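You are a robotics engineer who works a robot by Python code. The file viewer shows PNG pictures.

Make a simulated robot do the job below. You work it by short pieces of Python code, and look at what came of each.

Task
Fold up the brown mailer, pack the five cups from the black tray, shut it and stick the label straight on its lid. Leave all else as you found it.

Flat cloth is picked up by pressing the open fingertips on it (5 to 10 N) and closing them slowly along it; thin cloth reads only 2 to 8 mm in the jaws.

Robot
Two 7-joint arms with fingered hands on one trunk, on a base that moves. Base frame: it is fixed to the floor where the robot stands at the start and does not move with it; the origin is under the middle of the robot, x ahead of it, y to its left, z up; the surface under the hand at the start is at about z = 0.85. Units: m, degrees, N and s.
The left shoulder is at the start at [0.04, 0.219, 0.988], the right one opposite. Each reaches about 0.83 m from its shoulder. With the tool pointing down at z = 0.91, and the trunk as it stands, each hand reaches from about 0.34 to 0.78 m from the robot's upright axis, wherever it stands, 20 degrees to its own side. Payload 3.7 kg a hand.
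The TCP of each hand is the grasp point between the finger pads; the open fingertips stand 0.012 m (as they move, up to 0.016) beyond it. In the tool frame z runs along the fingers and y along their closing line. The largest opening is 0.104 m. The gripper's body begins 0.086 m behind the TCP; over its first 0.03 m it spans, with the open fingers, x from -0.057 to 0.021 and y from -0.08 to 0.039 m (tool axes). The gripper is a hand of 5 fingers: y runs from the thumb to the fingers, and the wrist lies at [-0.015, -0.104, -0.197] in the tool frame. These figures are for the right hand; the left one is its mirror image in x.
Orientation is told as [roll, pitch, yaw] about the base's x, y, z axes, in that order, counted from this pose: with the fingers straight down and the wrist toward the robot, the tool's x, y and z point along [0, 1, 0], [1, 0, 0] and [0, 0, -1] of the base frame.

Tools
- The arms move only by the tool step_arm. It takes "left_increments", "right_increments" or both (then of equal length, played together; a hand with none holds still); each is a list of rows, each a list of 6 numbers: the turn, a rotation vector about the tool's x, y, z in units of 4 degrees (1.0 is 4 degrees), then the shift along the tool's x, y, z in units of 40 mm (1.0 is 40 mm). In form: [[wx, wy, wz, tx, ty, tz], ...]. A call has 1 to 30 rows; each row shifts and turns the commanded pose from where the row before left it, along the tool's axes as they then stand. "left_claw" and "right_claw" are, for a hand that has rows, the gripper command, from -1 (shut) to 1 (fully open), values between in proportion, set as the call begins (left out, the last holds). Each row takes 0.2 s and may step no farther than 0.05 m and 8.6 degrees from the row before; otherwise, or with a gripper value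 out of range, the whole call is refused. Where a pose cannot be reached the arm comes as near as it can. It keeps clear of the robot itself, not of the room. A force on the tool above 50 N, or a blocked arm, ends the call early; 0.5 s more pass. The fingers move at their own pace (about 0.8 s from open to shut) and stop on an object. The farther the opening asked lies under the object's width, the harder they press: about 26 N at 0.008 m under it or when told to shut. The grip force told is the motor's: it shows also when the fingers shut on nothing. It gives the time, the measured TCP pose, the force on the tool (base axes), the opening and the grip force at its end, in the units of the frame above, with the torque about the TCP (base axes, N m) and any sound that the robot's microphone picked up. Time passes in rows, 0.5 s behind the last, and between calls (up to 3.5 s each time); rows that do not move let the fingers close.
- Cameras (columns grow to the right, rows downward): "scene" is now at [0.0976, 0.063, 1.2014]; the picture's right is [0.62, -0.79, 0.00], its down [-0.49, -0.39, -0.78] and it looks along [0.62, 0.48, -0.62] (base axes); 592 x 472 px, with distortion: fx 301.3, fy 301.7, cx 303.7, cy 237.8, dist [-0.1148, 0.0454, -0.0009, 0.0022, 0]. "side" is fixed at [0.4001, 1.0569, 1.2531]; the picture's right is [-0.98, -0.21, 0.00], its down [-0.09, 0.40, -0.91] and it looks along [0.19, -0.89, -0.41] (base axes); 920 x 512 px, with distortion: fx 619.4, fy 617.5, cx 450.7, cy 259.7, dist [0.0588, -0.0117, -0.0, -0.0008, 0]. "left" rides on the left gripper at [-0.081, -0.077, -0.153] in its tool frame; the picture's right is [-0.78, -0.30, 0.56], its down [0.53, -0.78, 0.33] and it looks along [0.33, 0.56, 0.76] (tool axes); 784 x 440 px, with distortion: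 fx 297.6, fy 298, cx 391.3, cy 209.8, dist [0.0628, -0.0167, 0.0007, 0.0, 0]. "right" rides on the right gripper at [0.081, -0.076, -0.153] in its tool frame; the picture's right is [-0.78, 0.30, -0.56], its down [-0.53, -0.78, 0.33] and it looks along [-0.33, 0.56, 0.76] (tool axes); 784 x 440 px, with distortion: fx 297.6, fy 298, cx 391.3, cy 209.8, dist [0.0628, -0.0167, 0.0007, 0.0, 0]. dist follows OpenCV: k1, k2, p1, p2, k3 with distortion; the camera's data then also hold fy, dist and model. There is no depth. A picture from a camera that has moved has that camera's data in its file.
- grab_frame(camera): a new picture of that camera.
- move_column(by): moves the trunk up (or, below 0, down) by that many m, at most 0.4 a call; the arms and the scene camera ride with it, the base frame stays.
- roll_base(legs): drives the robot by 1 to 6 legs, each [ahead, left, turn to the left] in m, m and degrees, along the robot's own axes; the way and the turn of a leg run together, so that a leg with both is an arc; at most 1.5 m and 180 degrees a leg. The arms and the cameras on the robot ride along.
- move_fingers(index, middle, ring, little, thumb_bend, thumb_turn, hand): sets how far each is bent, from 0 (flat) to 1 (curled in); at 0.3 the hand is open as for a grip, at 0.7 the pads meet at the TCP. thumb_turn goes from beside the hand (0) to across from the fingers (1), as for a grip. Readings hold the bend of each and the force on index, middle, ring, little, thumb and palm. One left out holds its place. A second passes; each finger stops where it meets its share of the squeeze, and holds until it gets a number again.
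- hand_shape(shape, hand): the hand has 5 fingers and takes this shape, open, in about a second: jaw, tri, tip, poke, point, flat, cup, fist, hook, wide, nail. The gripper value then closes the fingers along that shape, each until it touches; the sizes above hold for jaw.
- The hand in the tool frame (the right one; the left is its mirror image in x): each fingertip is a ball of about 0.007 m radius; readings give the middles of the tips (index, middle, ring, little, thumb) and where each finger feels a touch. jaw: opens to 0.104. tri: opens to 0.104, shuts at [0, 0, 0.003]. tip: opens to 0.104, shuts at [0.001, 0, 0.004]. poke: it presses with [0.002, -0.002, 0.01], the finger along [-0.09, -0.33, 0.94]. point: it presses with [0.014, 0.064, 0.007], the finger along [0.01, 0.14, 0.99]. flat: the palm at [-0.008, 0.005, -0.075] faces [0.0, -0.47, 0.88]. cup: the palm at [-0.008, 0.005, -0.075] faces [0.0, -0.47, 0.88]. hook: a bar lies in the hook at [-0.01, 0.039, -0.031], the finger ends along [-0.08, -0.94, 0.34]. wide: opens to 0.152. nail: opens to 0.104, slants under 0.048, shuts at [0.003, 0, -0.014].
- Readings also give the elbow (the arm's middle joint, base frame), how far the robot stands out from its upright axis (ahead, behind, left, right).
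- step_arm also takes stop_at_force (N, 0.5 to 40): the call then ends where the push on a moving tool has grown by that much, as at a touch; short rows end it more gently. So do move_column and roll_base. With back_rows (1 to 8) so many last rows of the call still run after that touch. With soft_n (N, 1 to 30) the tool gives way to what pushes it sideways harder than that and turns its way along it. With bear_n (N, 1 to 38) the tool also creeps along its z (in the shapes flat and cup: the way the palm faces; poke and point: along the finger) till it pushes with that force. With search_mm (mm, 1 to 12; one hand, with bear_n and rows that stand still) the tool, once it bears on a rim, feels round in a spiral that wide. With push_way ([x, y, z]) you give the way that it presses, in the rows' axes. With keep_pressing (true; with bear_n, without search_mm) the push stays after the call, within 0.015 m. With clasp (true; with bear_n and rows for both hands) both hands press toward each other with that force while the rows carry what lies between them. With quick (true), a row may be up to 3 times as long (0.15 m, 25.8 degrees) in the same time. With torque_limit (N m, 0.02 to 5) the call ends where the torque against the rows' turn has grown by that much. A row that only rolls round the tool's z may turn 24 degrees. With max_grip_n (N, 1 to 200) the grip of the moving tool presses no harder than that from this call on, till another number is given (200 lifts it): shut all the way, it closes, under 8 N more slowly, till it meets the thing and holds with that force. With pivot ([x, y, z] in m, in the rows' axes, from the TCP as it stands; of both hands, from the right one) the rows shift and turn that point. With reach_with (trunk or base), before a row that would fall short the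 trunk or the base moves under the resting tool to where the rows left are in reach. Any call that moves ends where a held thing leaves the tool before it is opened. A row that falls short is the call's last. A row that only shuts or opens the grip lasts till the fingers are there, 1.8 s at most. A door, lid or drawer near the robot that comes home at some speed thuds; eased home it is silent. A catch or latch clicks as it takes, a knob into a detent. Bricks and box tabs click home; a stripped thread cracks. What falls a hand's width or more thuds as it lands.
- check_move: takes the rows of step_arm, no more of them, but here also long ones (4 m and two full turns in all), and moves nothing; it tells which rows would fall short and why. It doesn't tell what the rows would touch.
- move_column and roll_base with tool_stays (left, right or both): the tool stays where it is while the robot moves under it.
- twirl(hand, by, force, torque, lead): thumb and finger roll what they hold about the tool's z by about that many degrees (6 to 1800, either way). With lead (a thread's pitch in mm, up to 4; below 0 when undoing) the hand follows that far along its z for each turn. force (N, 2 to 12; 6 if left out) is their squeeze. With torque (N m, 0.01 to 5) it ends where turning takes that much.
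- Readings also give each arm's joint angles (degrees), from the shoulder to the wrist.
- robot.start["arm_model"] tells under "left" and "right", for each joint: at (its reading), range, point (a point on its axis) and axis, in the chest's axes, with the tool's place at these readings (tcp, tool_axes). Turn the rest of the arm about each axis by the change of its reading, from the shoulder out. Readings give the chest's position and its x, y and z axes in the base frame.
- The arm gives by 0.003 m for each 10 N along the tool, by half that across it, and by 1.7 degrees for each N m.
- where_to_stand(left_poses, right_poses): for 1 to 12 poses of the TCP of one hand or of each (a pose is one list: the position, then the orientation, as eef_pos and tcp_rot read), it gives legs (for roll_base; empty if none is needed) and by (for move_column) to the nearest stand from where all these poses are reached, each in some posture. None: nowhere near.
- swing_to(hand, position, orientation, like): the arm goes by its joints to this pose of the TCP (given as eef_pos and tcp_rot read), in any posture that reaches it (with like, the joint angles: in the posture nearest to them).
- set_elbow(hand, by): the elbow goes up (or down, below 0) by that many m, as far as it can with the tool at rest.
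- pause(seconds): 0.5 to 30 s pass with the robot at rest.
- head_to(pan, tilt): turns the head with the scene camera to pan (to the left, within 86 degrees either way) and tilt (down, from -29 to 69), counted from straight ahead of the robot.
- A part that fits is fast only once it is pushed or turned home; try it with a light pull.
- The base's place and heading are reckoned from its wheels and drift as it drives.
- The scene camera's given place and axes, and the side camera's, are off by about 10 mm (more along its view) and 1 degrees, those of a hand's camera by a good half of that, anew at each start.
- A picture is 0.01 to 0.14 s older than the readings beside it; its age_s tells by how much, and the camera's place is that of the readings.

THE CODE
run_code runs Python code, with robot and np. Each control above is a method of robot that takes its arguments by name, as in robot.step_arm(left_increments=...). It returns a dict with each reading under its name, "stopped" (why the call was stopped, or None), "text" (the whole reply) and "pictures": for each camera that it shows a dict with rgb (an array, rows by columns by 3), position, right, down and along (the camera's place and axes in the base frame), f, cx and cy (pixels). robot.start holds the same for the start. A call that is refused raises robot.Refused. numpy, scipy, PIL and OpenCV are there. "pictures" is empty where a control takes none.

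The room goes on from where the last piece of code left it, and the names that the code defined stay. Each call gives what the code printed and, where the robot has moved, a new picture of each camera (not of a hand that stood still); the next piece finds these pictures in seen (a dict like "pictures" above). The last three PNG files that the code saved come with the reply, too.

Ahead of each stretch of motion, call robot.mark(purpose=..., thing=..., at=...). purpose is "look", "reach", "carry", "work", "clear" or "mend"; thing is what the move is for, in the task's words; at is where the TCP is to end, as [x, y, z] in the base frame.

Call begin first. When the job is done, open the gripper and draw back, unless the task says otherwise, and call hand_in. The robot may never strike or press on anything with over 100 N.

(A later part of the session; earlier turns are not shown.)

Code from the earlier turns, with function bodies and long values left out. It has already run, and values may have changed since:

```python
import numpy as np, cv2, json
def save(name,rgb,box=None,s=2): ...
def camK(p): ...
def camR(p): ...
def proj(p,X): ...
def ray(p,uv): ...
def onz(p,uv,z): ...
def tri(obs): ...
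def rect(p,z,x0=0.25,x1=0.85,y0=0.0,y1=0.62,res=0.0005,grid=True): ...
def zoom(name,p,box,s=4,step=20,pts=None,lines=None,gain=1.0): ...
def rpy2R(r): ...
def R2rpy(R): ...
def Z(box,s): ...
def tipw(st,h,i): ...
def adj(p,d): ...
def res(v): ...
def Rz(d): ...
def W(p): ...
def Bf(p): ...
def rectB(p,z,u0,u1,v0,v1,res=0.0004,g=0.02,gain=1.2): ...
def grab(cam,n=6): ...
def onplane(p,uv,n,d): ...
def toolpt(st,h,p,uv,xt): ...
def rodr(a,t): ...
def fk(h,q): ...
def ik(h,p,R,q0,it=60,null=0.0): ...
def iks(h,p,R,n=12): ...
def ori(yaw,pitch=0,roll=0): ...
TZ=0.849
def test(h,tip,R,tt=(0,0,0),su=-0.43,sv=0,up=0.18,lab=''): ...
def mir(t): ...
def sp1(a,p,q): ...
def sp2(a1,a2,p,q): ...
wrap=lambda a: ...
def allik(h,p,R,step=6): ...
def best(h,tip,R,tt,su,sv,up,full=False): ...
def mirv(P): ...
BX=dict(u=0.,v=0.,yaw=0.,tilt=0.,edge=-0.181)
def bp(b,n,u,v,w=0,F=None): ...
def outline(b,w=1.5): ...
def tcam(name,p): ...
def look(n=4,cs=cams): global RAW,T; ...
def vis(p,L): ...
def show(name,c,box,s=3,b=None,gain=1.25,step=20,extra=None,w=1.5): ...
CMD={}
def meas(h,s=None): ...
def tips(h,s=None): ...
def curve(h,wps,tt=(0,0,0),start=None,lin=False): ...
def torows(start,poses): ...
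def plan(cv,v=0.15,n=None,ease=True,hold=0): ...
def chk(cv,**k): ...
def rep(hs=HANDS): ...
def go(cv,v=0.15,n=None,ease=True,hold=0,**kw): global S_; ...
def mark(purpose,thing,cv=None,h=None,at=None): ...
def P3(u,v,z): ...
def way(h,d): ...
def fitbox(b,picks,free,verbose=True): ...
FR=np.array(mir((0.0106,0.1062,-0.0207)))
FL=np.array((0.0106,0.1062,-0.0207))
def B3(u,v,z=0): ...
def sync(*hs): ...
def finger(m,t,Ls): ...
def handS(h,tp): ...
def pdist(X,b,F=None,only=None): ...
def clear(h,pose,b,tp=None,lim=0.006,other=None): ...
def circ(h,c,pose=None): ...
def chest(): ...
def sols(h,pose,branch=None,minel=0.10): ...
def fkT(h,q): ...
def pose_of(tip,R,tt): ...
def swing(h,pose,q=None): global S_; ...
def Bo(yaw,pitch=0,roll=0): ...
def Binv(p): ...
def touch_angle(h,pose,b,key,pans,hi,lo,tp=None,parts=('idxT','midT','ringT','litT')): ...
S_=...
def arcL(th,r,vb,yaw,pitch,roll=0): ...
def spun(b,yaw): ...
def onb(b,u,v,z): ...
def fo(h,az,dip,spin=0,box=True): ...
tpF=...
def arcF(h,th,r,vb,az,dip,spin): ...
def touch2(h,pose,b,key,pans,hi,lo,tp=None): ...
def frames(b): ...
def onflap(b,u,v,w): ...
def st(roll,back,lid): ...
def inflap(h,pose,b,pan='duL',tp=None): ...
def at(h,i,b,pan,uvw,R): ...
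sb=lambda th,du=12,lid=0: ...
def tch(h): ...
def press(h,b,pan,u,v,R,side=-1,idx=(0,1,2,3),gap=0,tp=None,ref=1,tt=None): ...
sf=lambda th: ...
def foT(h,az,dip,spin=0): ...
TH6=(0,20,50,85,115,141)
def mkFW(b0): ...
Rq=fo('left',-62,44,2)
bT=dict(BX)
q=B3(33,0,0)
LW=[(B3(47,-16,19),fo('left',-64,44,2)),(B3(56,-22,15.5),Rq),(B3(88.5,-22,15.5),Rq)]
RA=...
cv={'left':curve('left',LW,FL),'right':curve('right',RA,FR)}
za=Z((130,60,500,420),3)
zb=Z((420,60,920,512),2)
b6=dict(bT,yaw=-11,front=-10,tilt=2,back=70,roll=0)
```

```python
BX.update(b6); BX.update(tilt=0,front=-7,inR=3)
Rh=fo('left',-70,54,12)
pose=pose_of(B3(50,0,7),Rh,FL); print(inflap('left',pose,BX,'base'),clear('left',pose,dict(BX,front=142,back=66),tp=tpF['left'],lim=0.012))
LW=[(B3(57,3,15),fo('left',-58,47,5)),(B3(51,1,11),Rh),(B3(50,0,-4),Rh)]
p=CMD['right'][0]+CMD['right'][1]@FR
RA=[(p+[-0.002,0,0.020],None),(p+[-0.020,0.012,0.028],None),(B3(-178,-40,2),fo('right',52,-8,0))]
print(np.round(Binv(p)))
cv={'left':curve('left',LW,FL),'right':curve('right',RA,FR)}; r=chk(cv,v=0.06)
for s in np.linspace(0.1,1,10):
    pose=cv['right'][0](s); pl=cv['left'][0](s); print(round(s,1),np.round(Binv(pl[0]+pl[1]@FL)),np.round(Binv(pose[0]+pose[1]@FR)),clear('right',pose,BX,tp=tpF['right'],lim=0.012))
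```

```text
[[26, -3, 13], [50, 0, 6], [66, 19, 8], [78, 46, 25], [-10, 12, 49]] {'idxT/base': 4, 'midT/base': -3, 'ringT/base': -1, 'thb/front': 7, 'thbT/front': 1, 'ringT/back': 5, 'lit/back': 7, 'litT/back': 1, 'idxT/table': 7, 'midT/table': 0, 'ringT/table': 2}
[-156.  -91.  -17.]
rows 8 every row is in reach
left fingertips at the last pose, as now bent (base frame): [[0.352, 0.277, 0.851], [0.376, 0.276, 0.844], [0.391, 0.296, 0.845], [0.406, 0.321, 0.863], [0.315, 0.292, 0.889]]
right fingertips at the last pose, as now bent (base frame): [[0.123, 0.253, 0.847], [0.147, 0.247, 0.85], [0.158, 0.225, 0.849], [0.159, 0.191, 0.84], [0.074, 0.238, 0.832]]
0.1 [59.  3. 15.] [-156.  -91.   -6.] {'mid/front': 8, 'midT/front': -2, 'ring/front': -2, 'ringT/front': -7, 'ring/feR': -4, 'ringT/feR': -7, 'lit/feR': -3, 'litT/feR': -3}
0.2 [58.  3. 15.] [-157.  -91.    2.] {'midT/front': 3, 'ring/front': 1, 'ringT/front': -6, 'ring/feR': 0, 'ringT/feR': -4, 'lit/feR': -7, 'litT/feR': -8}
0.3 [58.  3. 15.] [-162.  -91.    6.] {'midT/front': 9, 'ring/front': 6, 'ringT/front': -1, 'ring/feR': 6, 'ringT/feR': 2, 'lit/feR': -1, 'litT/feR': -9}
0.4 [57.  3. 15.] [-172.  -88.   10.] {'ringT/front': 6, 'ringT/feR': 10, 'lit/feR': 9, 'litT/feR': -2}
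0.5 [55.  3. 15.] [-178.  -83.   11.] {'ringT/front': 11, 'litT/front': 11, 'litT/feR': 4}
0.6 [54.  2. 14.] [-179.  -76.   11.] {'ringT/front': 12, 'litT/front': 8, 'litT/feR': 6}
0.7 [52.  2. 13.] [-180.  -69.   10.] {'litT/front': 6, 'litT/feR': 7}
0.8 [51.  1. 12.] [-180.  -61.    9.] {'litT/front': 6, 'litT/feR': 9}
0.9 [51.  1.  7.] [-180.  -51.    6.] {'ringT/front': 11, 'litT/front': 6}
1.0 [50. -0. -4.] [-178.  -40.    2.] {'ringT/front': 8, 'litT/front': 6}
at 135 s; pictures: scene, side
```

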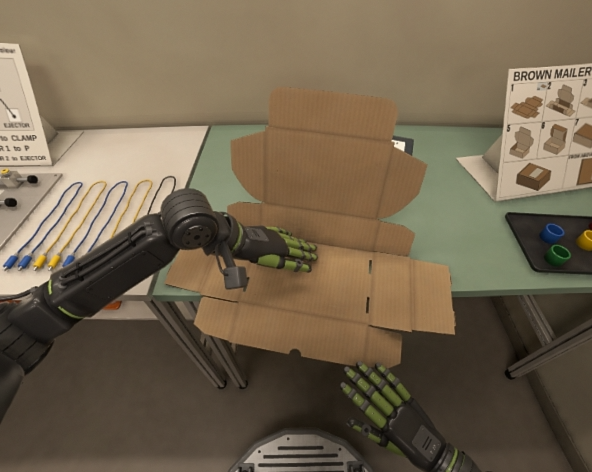

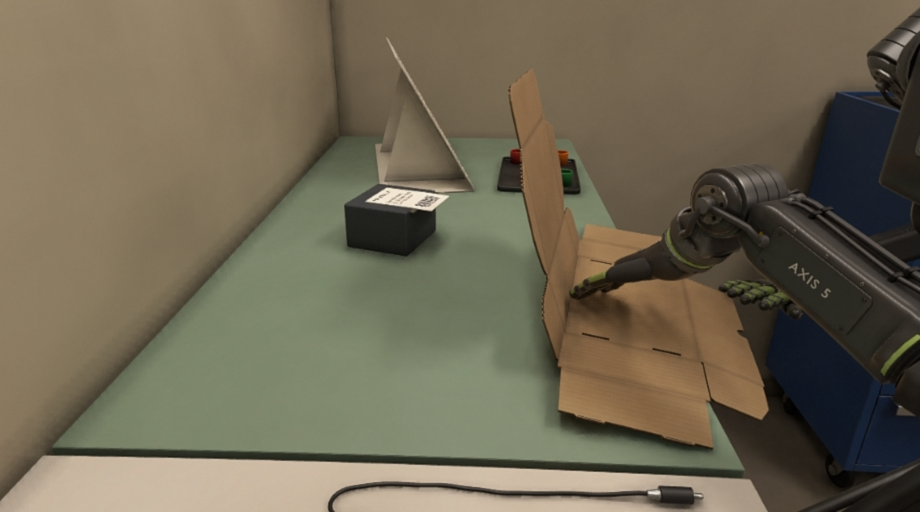

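```python
Rh=fo('left',-75,56,15)
pose=pose_of(B3(55,2,7),Rh,FL); print(inflap('left',pose,BX,'base'),clear('left',pose,dict(BX,front=142,back=61),tp=tpF['left'],lim=0.012))
LW=[(B3(56,3,8),fo('left',-52,45,3)),(B3(55,2,0),fo('left',-62,50,8)),(B3(55,2,-3.5),Rh)]
RA=[(p+[-0.002,0,0.022],None),(p+[-0.014,0.006,0.034],None),(B3(-181,-55,12),fo('right',53,-8,0)),(B3(-180,-36,-10),fo('right',52,-10,0))]
cv={'left':curve('left',LW,FL),'right':curve('right',RA,FR)}; r=chk(cv,v=0.06)
if 'every row' in r['text']:
    mark('mend','brown mailer front wall',cv,'right'); go(cv,v=0.06)
    look(4); show('a.png','scene',(130,60,500,420),3,BX); show('b.png','side',(500,60,840,470),2.5,BX)
```

```text
[[31, -1, 14], [55, 2, 6], [72, 20, 8], [85, 46, 25], [-3, 16, 52]] {'idxT/base': 5, 'midT/base': -3, 'ringT/base': -1, 'thbT/front': 8, 'ring/back': 8, 'ringT/back': 0, 'lit/back': 3, 'litT/back': -4, 'idxT/table': 8, 'midT/table': 0, 'ringT/table': 2}
rows 9 every row is in reach
left fingertips at the last pose, as now bent (base frame): [[0.357, 0.28, 0.852], [0.381, 0.278, 0.844], [0.397, 0.297, 0.846], [0.413, 0.321, 0.863], [0.323, 0.295, 0.892]]
right fingertips at the last pose, as now bent (base frame): [[0.122, 0.257, 0.834], [0.145, 0.251, 0.838], [0.156, 0.23, 0.836], [0.158, 0.196, 0.827], [0.073, 0.242, 0.818]]
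t 138.5 stopped: None {}
  left tcp [-127.6   48.4   15.7] err [ 1.7 -1.3  6.7] 2.7deg F [ 1.8 -0.1 11.4] ff [0.1, 10.8, 0.3, 0.6, 0.0, 0.0] open 0.0963 q [59, 27, -58, 92, 77, -87, -18] elb z 0.16
  right tcp [-374.9  -71.3 -104.5] err [-0.6 -1.   0.2] 0.1deg F [ 0.2 -0.  -0.6] ff [0.0, 0.0, 0.0, 0.1, 0.1, 0.1] open 0.0 q [-53, 9, -11, 116, 127, -34, -137] elb z 0.09
at 138 s; pictures: scene, right, left, side, a.png, b.png
```

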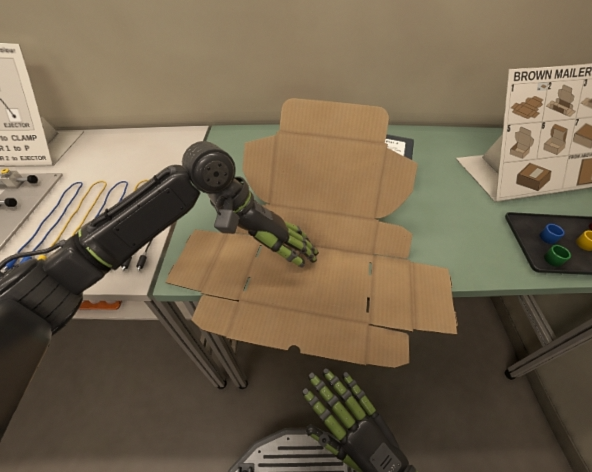

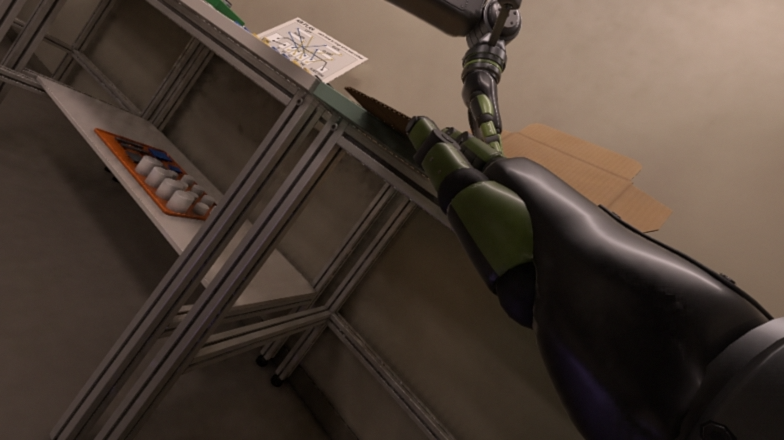

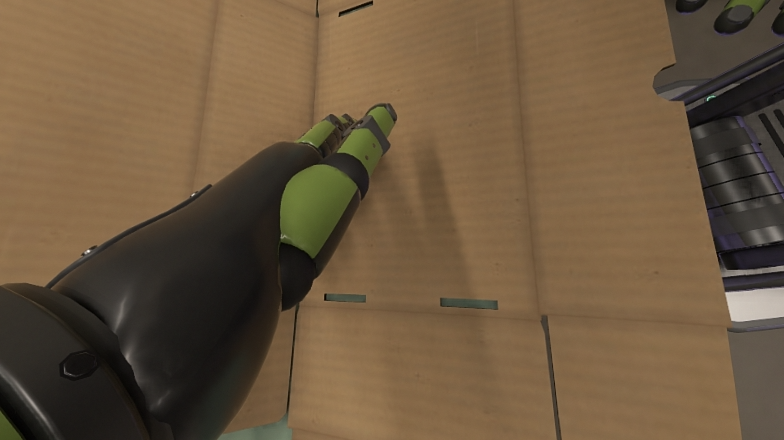

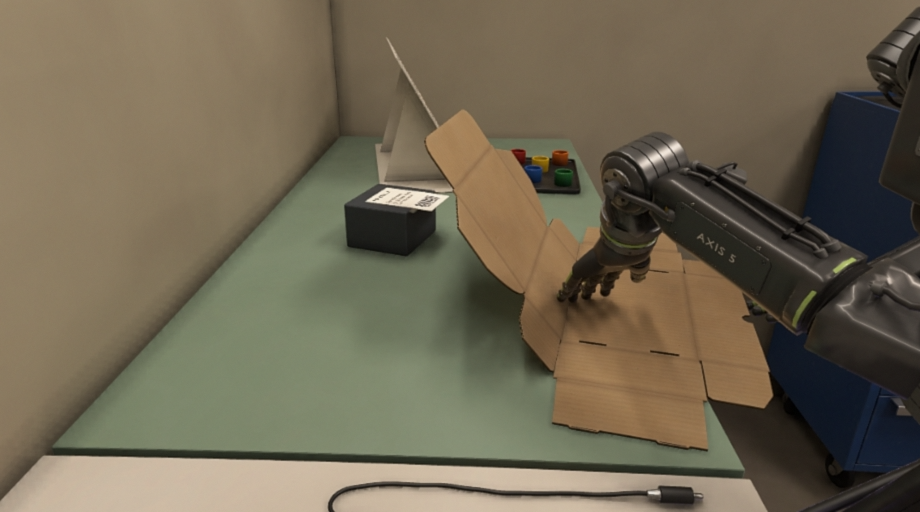

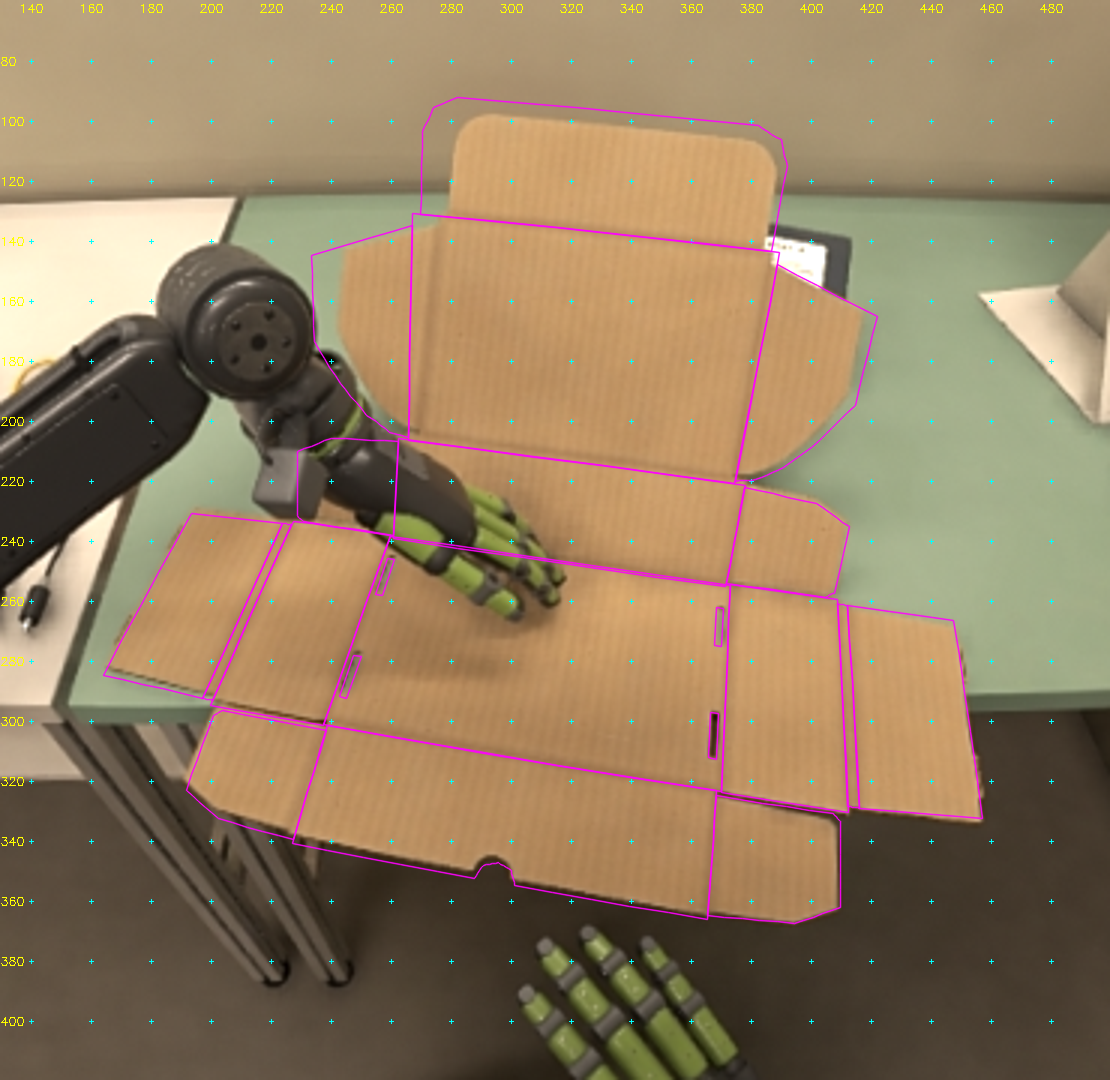

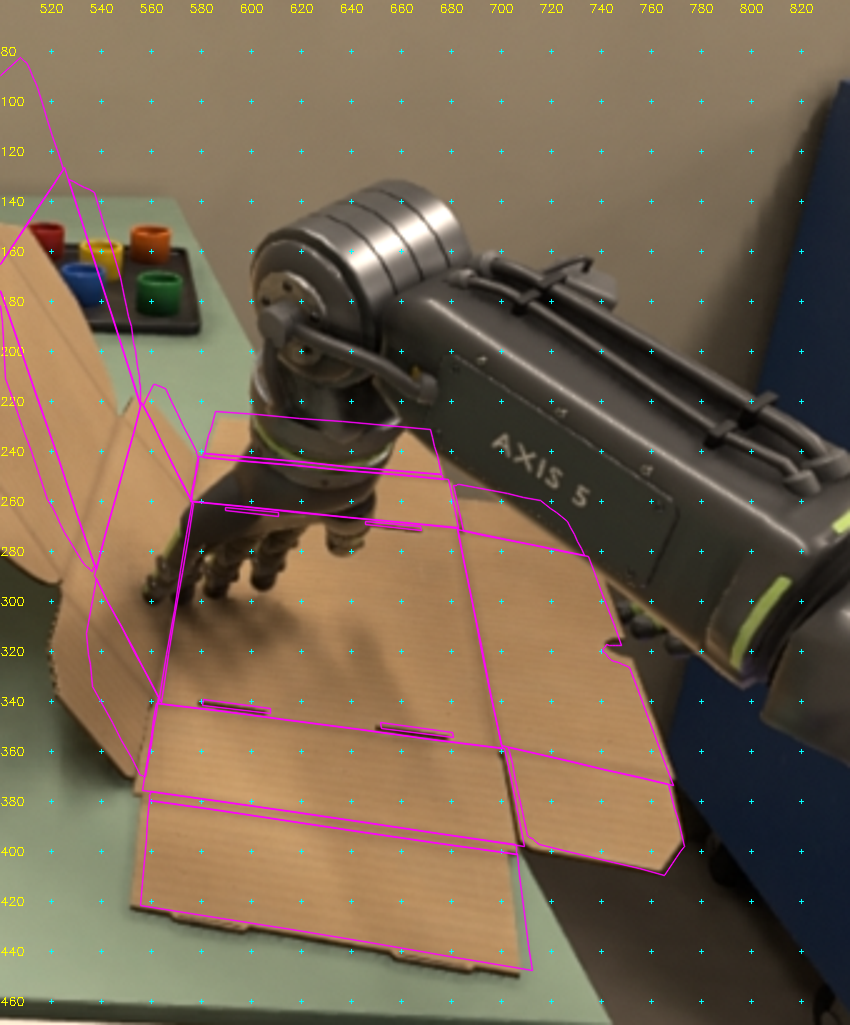

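```python
za=Z((130,60,500,420),3); zb=Z((500,60,840,470),2.5)
BX.update(back=47)
fitbox(BX,[('scene','inL',-71.3,272.6,0,za(109,668)),('scene','inR',-71.3,-272.6,0,za(983,822)),('scene','inR',71.3,-272.6,0,za(956,620)),('scene','front',-139,0,0,za(495,856)),('scene','duL',272,175,0,za(344,247)),('scene','duR',272,-175,0,za(862,313)),
  ('scene','outR',-78,-120.7,0,za(722,791)),('scene','outL',-78,120.7,0,za(327,721)),('side','inL',71.3,272.6,0,zb(131,906)),('side','inL',-71.3,272.6,0,zb(519,974)),('side','outL',-78,194.7,0,zb(515,846)),('side','feL',-132.4,190.5,0,zb(662,866)),('scene','beR',132.3,-191,0,za(848,525)),('scene','feR',-132.4,-190.5,0,za(841,907))],['u','v','yaw','back','front','feR','lid'])
def mkFW(b0,az=(50,54,62,70,73,72),vl=-72):
    sf=lambda th:dict(b0,front=th); f=lambda i,dip,sp:foT('right',az[i]+b0['yaw'],dip,sp)
    return [press('right',sf(b0['front']),'front',-135,vl+54,f(0,-12,0),gap=7),press('right',sf(20),'front',-138,vl+54,f(1,-11,0)),press('right',sf(50),'front',-127,vl,f(2,-5,-5),ref=3),
    press('right',sf(85),'front',-135,vl,f(3,3,-8),ref=3),press('right',sf(115),'front',-136,vl,f(4,12,-12),ref=3),press('right',sf(142),'front',-137,vl,f(5,21,-14),ref=3)]
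FW=mkFW(BX); sf=lambda th:dict(BX,front=th)
oth=('left',meas('left'),S_['left_fingertips'])
for (q,R),th in zip(FW,(BX['front'],)+TH6[1:]):
    pose=pose_of(q,R,FR); print(round(th),inflap('right',pose,sf(th),'front'),clear('right',pose,sf(th),tp=tpF['right'],lim=0.008,other=oth))
print(clear('left',meas('left'),sf(142),lim=0.012))
pre=[(B3(-172,-26,-26),fo('right',51,-12,0))]
cv={'right':curve('right',pre+FW,FR)}; r=chk(cv,v=0.08)
for s in np.linspace(0.02,0.3,8):
    pose=cv['right'][0](s); print(round(s,2),np.round(Binv(pose[0]+pose[1]@FR)),clear('right',pose,BX,tp=tpF['right'],lim=0.008))
```

```text
{'u': -0.1431, 'v': -0.0434, 'yaw': -11.3992, 'back': 56.4411, 'front': -0.8128, 'feR': -1.8291, 'lid': -8.923} [-0.8  0.9 -0.5 -0.5 -0.5  0.9  0.6  0.2  0.   0.4 -0.1 -0.6 -0.6  0.7
 -0.9  0.7 -0.2 -0.7  0.2 -1.3  0.2  0.6 -1.3 -0.3  0.6 -0.2 -0.3 -0.3]
-1 [[-158, -9, -22], [-135, -18, -16], [-123, -39, -22], [-123, -72, -30], [-207, -24, -37]] {'mid/front': 4, 'midT/front': 4}
20 [[-158, -11, -23], [-138, -18, -9], [-124, -38, -10], [-118, -71, -16], [-198, -29, -53]] {'mid/front': 1, 'midT/front': 0, 'ring/front': 1, 'ringT/front': 1, 'lit/front': 5, 'litT/front': 5}
50 [[-156, -17, -46], [-146, -20, -23], [-135, -39, -12], [-127, -72, -9], [-175, -43, -88]] {'ring/front': 7, 'ringT/front': 3, 'lit/front': 2, 'litT/front': 0}
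85 [[-131, -25, -64], [-136, -24, -39], [-135, -40, -21], [-135, -72, -9], [-127, -59, -105]] {'lit/front': 6, 'litT/front': 0}
115 [[-97, -31, -53], [-113, -27, -35], [-124, -42, -19], [-136, -72, -9], [-78, -68, -87]] {'litT/front': 0}
141 [[-79, -33, -27], [-102, -28, -16], [-119, -43, -8], [-137, -72, -8], [-51, -70, -54]] {'midT/front': 7, 'ringT/front': -1, 'litT/front': -1}
{'idxT/base': 7, 'midT/base': -1, 'ringT/base': 4, 'thb/front': 11, 'thbT/front': 7, 'ring/back': 10, 'ringT/back': 1, 'lit/back': 6, 'litT/back': -3, 'idxT/table': 10, 'midT/table': 2, 'ringT/table': 7}
rows 16 every row is in reach
right fingertips at the last pose, as now bent (base frame): [[0.234, 0.249, 0.874], [0.258, 0.253, 0.877], [0.276, 0.238, 0.884], [0.29, 0.209, 0.893], [0.194, 0.214, 0.876]]
0.02 [-180.  -34.  -15.] {}
0.06 [-176.  -28.  -24.] {}
0.1 [-169.  -25.  -26.] {}
0.14 [-158.  -23.  -24.] {}
0.18 [-145.  -20.  -22.] {}
0.22 [-136.  -18.  -18.] {'mid/front': 6, 'midT/front': 6}
0.26 [-135.  -18.  -13.] {'mid/front': 1, 'midT/front': 1, 'ring/front': 6, 'ringT/front': 6}
0.3 [-136.  -18.   -2.] {'idxT/front': 4, 'mid/front': -9, 'midT/front': -9, 'ring/front': -4, 'ringT/front': -4, 'lit/front': 2, 'litT/front': 2}
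at 138 s; pictures: scene, side
```

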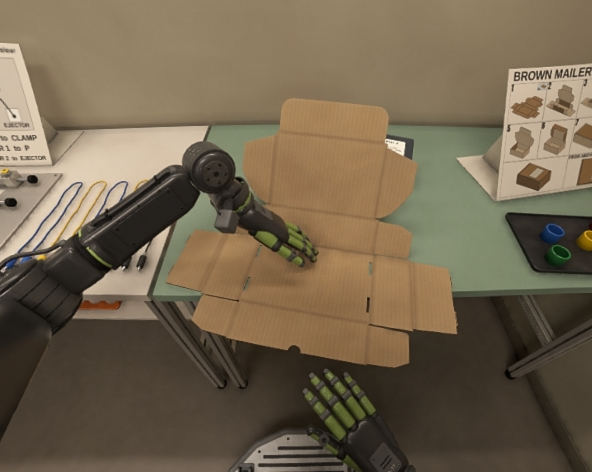

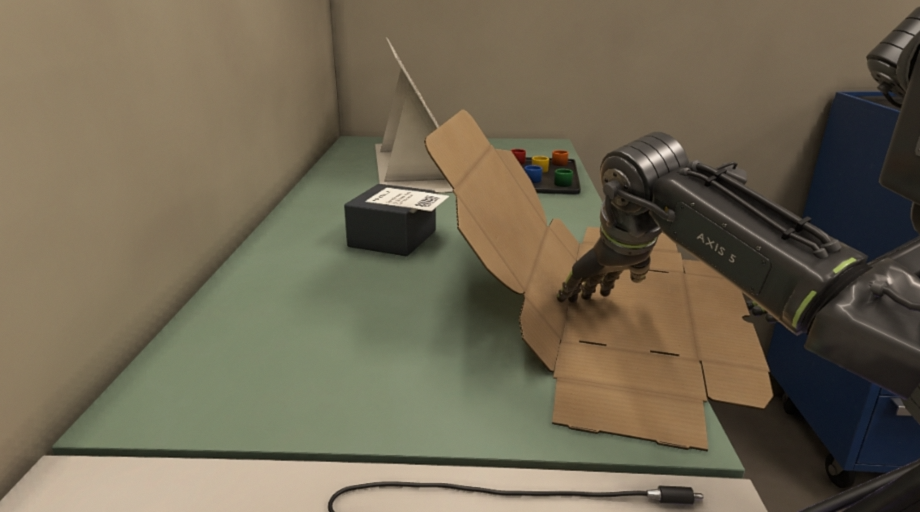

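```python
show('a.png','side',(400,80,720,420),3,BX)
for az,dip,uc in [(0,74,13),(5,76,10),(-8,76,16)]:
    R=fo('left',az,dip,0); pose=pose_of(B3(uc,5,8),R,FL)
    print(az,dip,inflap('left',pose,BX,'base'),clear('left',pose,dict(BX,front=142,back=72,lid=8),tp=tpF['left'],lim=0.015,other=('right',pose_of(*FW[-1],FR),tpF['right'])),[(round(m),np.round(qq).astype(int).tolist(),np.round(e-[0,0,TZ],2).tolist()) for m,qq,e in sols('left',pose,False)[:1]])
Rh=fo('left',3,75,0)
LW=[(B3(53,2,20),None),(B3(34,4,28),fo('left',-40,64,4)),(B3(13,5,18),Rh),(B3(12,5,4),Rh)]
cv={'left':curve('left',LW,FL)}; r=chk(cv,v=0.12)
```

```text
0 74 [[6, -18, 14], [13, 5, 7], [7, 27, 15], [-3, 49, 39], [-13, -46, 56]] {'idxT/base': 5, 'midT/base': -2, 'ringT/base': 6, 'lit/front': 13, 'litT/front': 8, 'thbT/front': 3, 'idxT/table': 8, 'midT/table': 1, 'ringT/table': 8, 'thbT/hand': 11} [(38, [102, 15, -108, 106, 95, -72, 77], [-0.23, 0.26, 0.36])]
5 76 [[6, -19, 15], [10, 5, 7], [2, 27, 15], [-9, 48, 39], [-9, -48, 57]] {'idxT/base': 6, 'midT/base': -2, 'ringT/base': 6, 'ring/front': 13, 'lit/front': 8, 'litT/front': 3, 'thbT/front': 6, 'idxT/table': 8, 'midT/table': 1, 'ringT/table': 9, 'thbT/hand': 12} [(37, [97, 15, -102, 104, 93, -78, 81], [-0.23, 0.26, 0.33])]
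-8 76 [[6, -17, 15], [16, 5, 7], [13, 28, 15], [7, 51, 39], [-15, -42, 57]] {'idxT/base': 6, 'midT/base': -2, 'ringT/base': 6, 'thbT/front': 3, 'idxT/table': 8, 'midT/table': 1, 'ringT/table': 9, 'thbT/hand': 12} [(39, [102, 16, -108, 104, 97, -73, 65], [-0.24, 0.26, 0.36])]
rows 13 every row is in reach
left fingertips at the last pose, as now bent (base frame): [[0.333, 0.26, 0.862], [0.341, 0.282, 0.853], [0.335, 0.306, 0.863], [0.323, 0.327, 0.883], [0.314, 0.231, 0.902]]
at 138 s; pictures: scene, side, a.png
```

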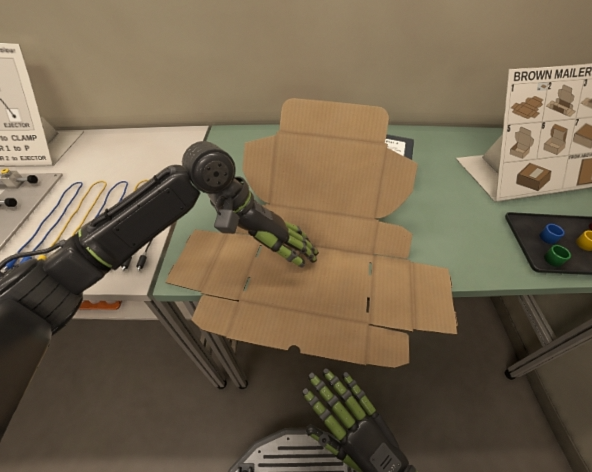

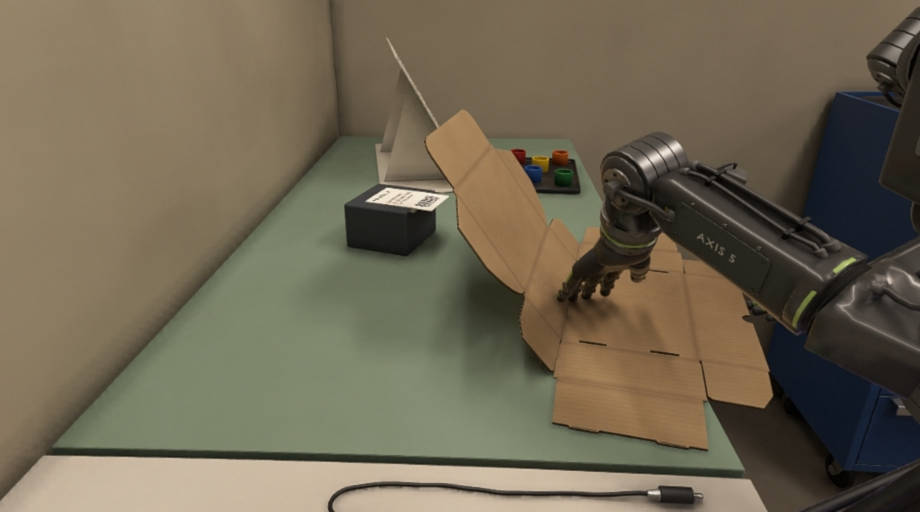

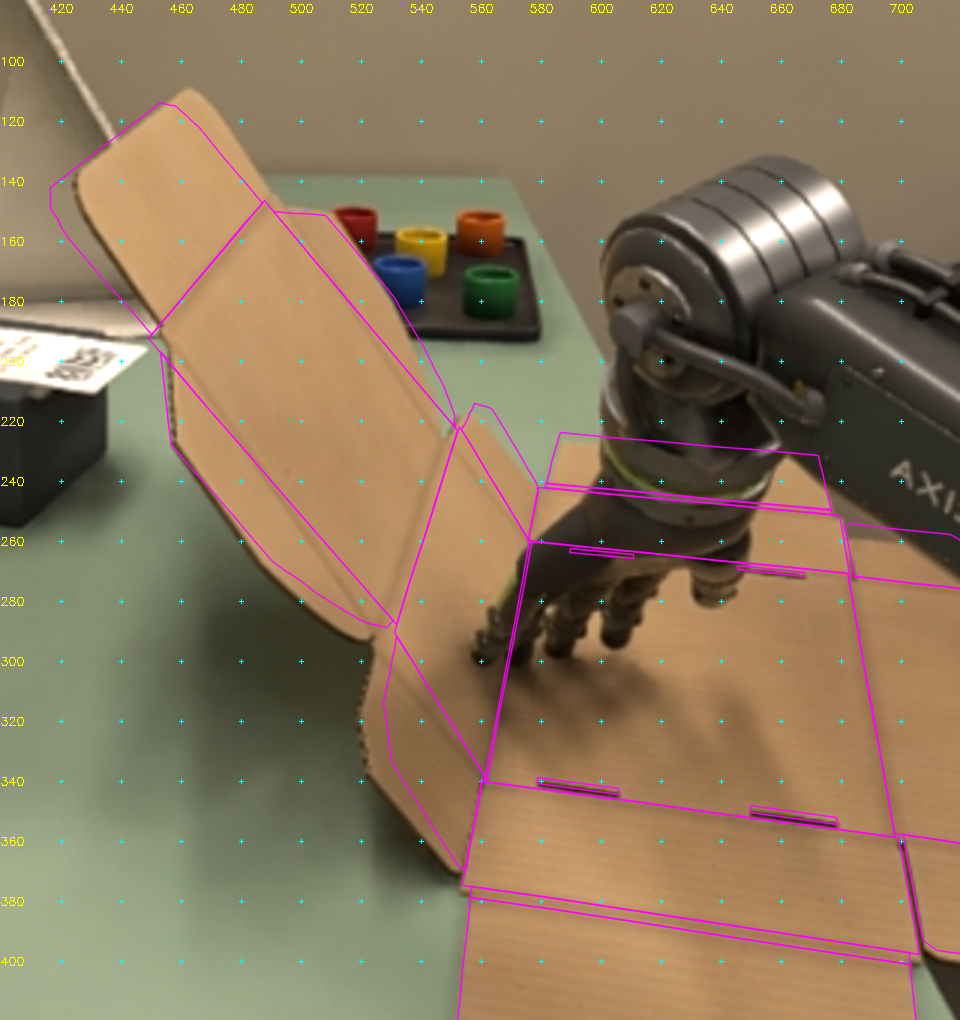

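```python
BX.update(back=60,lid=5)
Rh=fo('left',0,76,0)
LW=[(B3(53,2,20),None),(B3(36,14,30),fo('left',-42,65,4)),(B3(17,24,19),Rh),(B3(16,25,6),Rh),(B3(14,25,-9),Rh)]
cv={'left':curve('left',LW,FL)}; r=chk(cv,v=0.13)
if 'every row' in r['text']:
    mark('reach','brown mailer floor',cv); go(cv,v=0.13,hold=1)
    print(inflap('left',meas('left'),BX,'base',S_['left_fingertips']),tch('left'),S_['left_bend'])
    look(4); show('a.png','scene',(130,60,500,420),3,BX); show('b.png','side',(440,60,840,470),2.5,BX)
```

```text
rows 12 every row is in reach
left fingertips at the last pose, as now bent (base frame): [[0.336, 0.28, 0.849], [0.345, 0.302, 0.84], [0.34, 0.326, 0.85], [0.329, 0.347, 0.87], [0.316, 0.252, 0.89]]
t 141.6 stopped: None {}
  left tcp [-221.6  -14.5   46.8] err [ 1.1 -1.9 10.1] 5.0deg F [-9.4  3.8 27.9] ff [0.1, 28.4, 0.0, 0.1, 0.0, 0.1] open 0.0963 q [74, 19, -78, 108, 72, -99, 73] elb z 0.22
  right tcp [-375.3  -71.4 -106. ] err [-0.9 -1.  -1.3] 0.2deg F [-0.  -0.1 -0.1] ff [0.1, 0.1, 0.0, 0.1, 0.0, 0.0] open 0.0 q [-52, 9, -11, 116, 127, -34, -137] elb z 0.09
[[12, 1, 17], [17, 24, 7], [14, 46, 16], [-2, 68, 38], [-9, -28, 57]] [None, [0.0083, 0.112, -0.0177], None, None, None] [0.01, 0.0, 0.0, 0.0, 0.32, 0.0]
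at 142 s; pictures: scene, left, side, a.png, b.png
```

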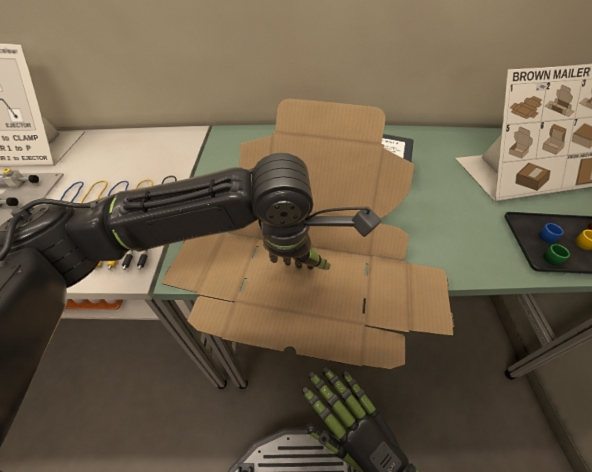

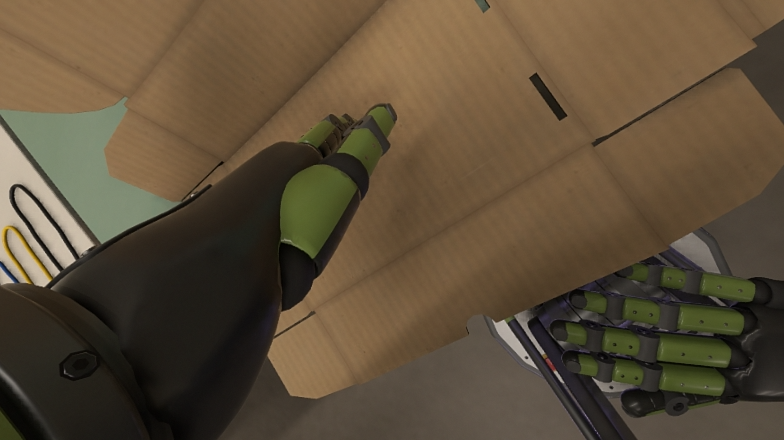

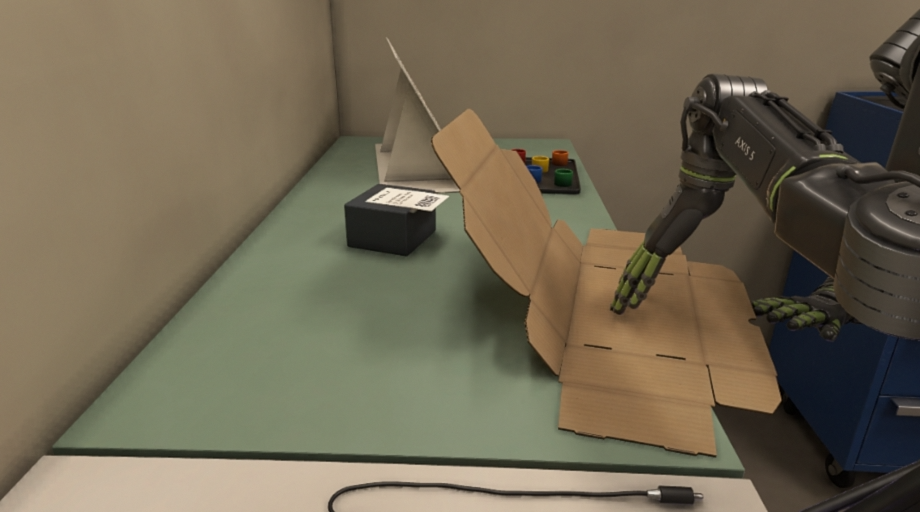

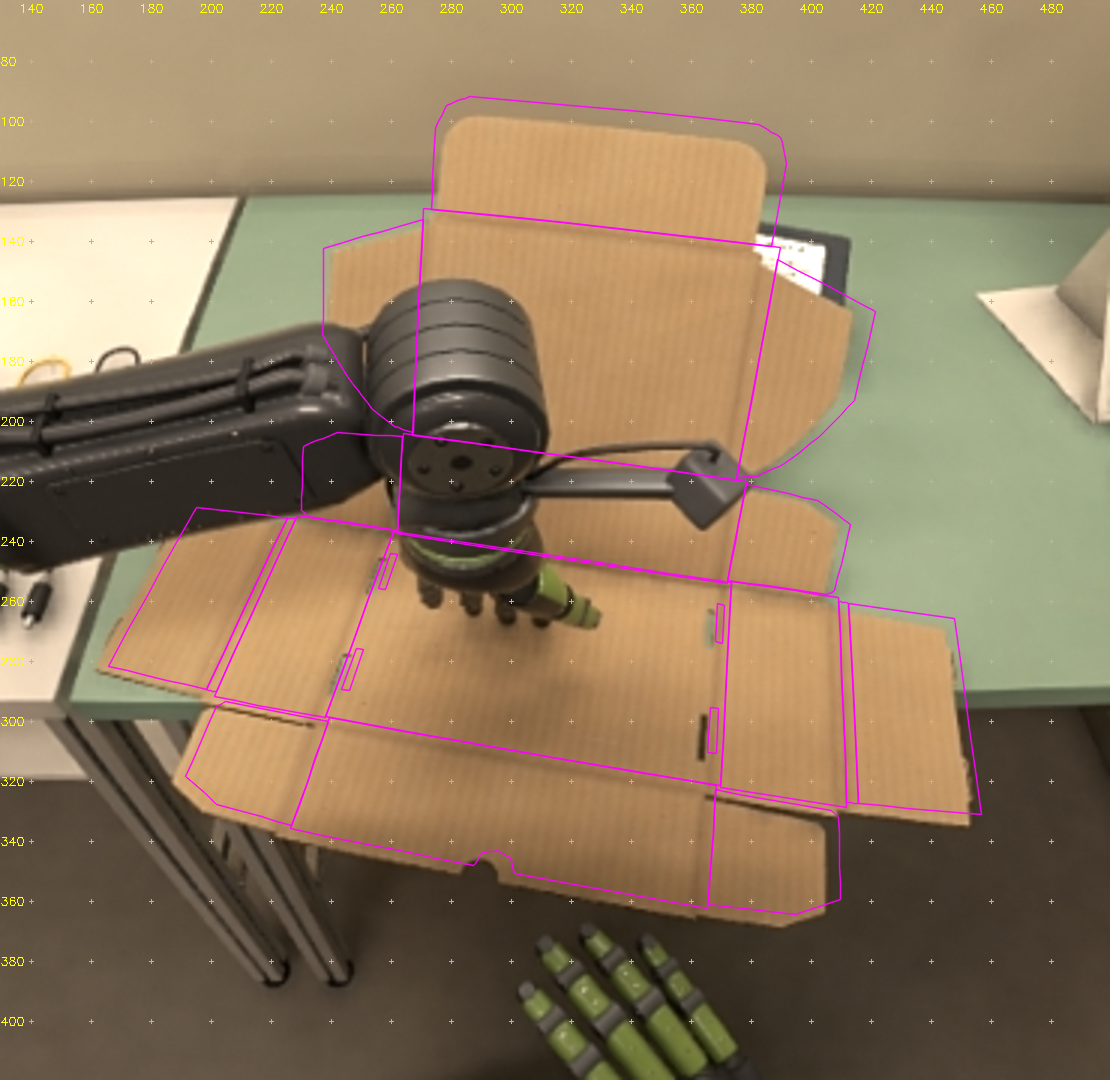

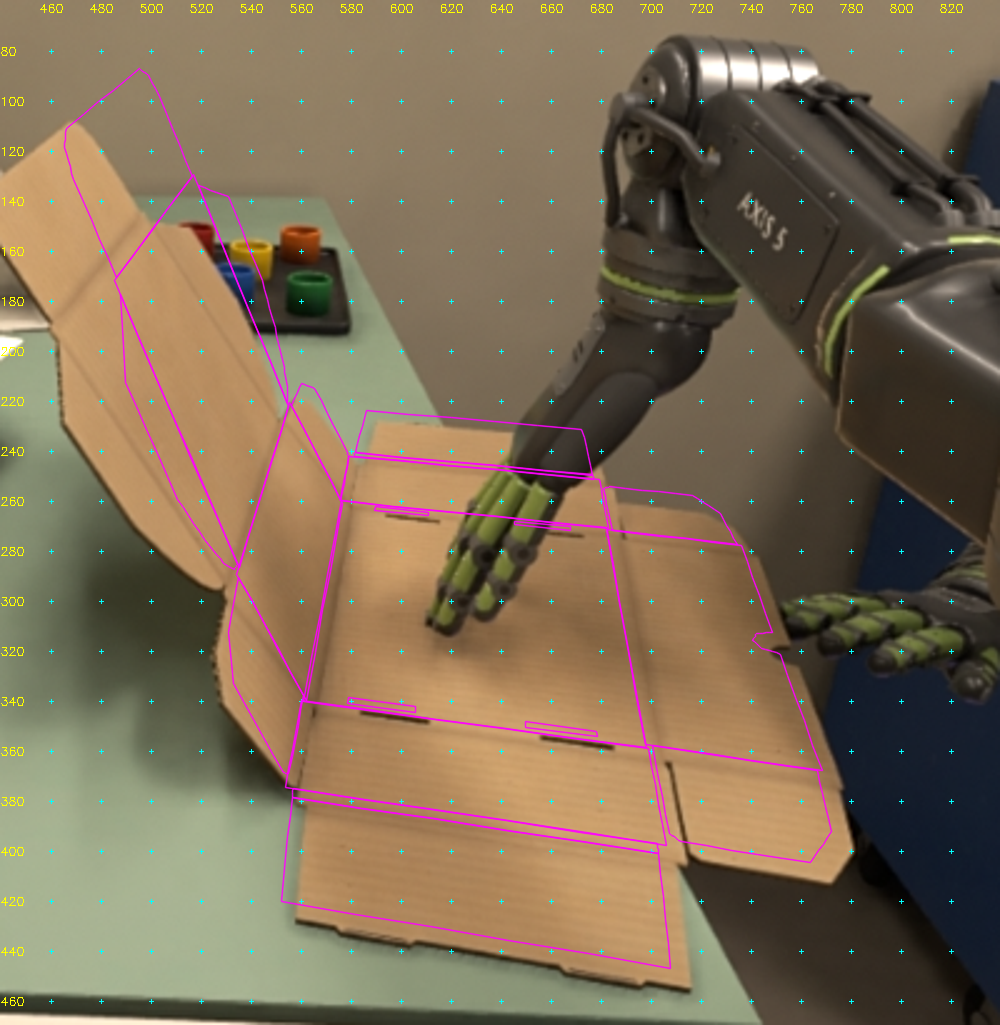

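```python
za=Z((130,60,500,420),3); zb=Z((440,60,840,470),2.5)
BX.update(back=49,lid=4)
fitbox(BX,[('scene','inL',-71.3,272.6,0,za(96,670)),('scene','inR',-71.3,-272.6,0,za(969,825)),('scene','inR',71.3,-272.6,0,za(944,626)),('scene','front',-139,0,0,za(481,860)),('scene','duL',272,175,0,za(330,250)),('scene','duR',272,-175,0,za(851,312)),
  ('scene','outR',-78,-120.7,0,za(706,796)),('scene','outL',-78,120.7,0,za(314,724)),('side','inL',71.3,272.6,0,zb(296,919)),('side','inL',-71.3,272.6,0,zb(691,989)),('side','feL',-132.4,190.5,0,zb(832,881)),('side','beL',132.3,191,0,zb(217,700))],['u','v','yaw','back','front'])
FW=mkFW(BX,vl=-80); sf=lambda th:dict(BX,front=th)
print(clear('left',meas('left'),sf(142),lim=0.012,other=('right',pose_of(*FW[-1],FR),tpF['right'])))
pre=[(B3(-172,-36,-26),fo('right',51,-12,0))]
cv={'right':curve('right',pre+FW,FR)}; r=chk(cv,v=0.08)
cv={'right':curve('right',pre+FW[:4],FR),'left':curve('left',[(CMD['left'][0]+[-0.002,0.001,0.0015],None)])}
print([clear('right',cv['right'][0](s),BX,tp=tpF['right'],lim=0.006) for s in np.linspace(0.02,0.25,6)])
if 'every row' in r['text']:
    mark('work','brown mailer front wall',cv,'right'); go(cv,v=0.08,hold=1); print(tch('right'))
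    b=sf(85); look(4); show('a.png','scene',(130,160,500,420),3,b); show('b.png','side',(520,160,840,470),3,b); show('c.png','left',(200,0,784,440),2,b)
```

```text
{'u': -0.148, 'v': -0.0349, 'yaw': -11.457, 'back': 49.1963, 'front': -1.3831} [-0.7  0.9 -0.1 -0.2 -0.2  0.   0.2 -0.   0.4  0.3 -0.   0.2  0.1  0.1
 -1.2  0.5 -0.6 -0.1 -0.2 -0.5 -1.  -0.2  2.1  1.7]
{'idxT/base': 8, 'midT/base': -2, 'ringT/base': 7, 'thbT/front': 11, 'idxT/table': 11, 'midT/table': 1, 'ringT/table': 9}
rows 16 every row is in reach
right fingertips at the last pose, as now bent (base frame): [[0.227, 0.249, 0.874], [0.251, 0.253, 0.876], [0.27, 0.237, 0.883], [0.283, 0.209, 0.893], [0.187, 0.213, 0.876]]
[{}, {}, {}, {}, {}, {}]
t 144.4 stopped: None {}
  left tcp [-221.7  -13.9   43.5] err [ 3.  -2.3  5.3] 3.7deg F [-1.3 -1.5 15. ] ff [0.0, 14.6, 0.0, 0.1, 0.0, 0.1] open 0.0963 q [74, 20, -78, 108, 73, -99, 73] elb z 0.22
  right tcp [-310.4 -105.6  -22.6] err [-0.8 -1.3  1.3] 0.3deg F [-2.9  0.4 -3.1] ff [0.1, 0.0, 0.1, 3.9, 0.1, 0.0] open 0.0 q [-4, 68, -53, 138, 135, 10, -110] elb z 0.16
[None, None, None, [-0.0589, 0.0838, -0.0377], None]
at 144 s; pictures: scene, right, left, side, a.png, b.png, c.png
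```

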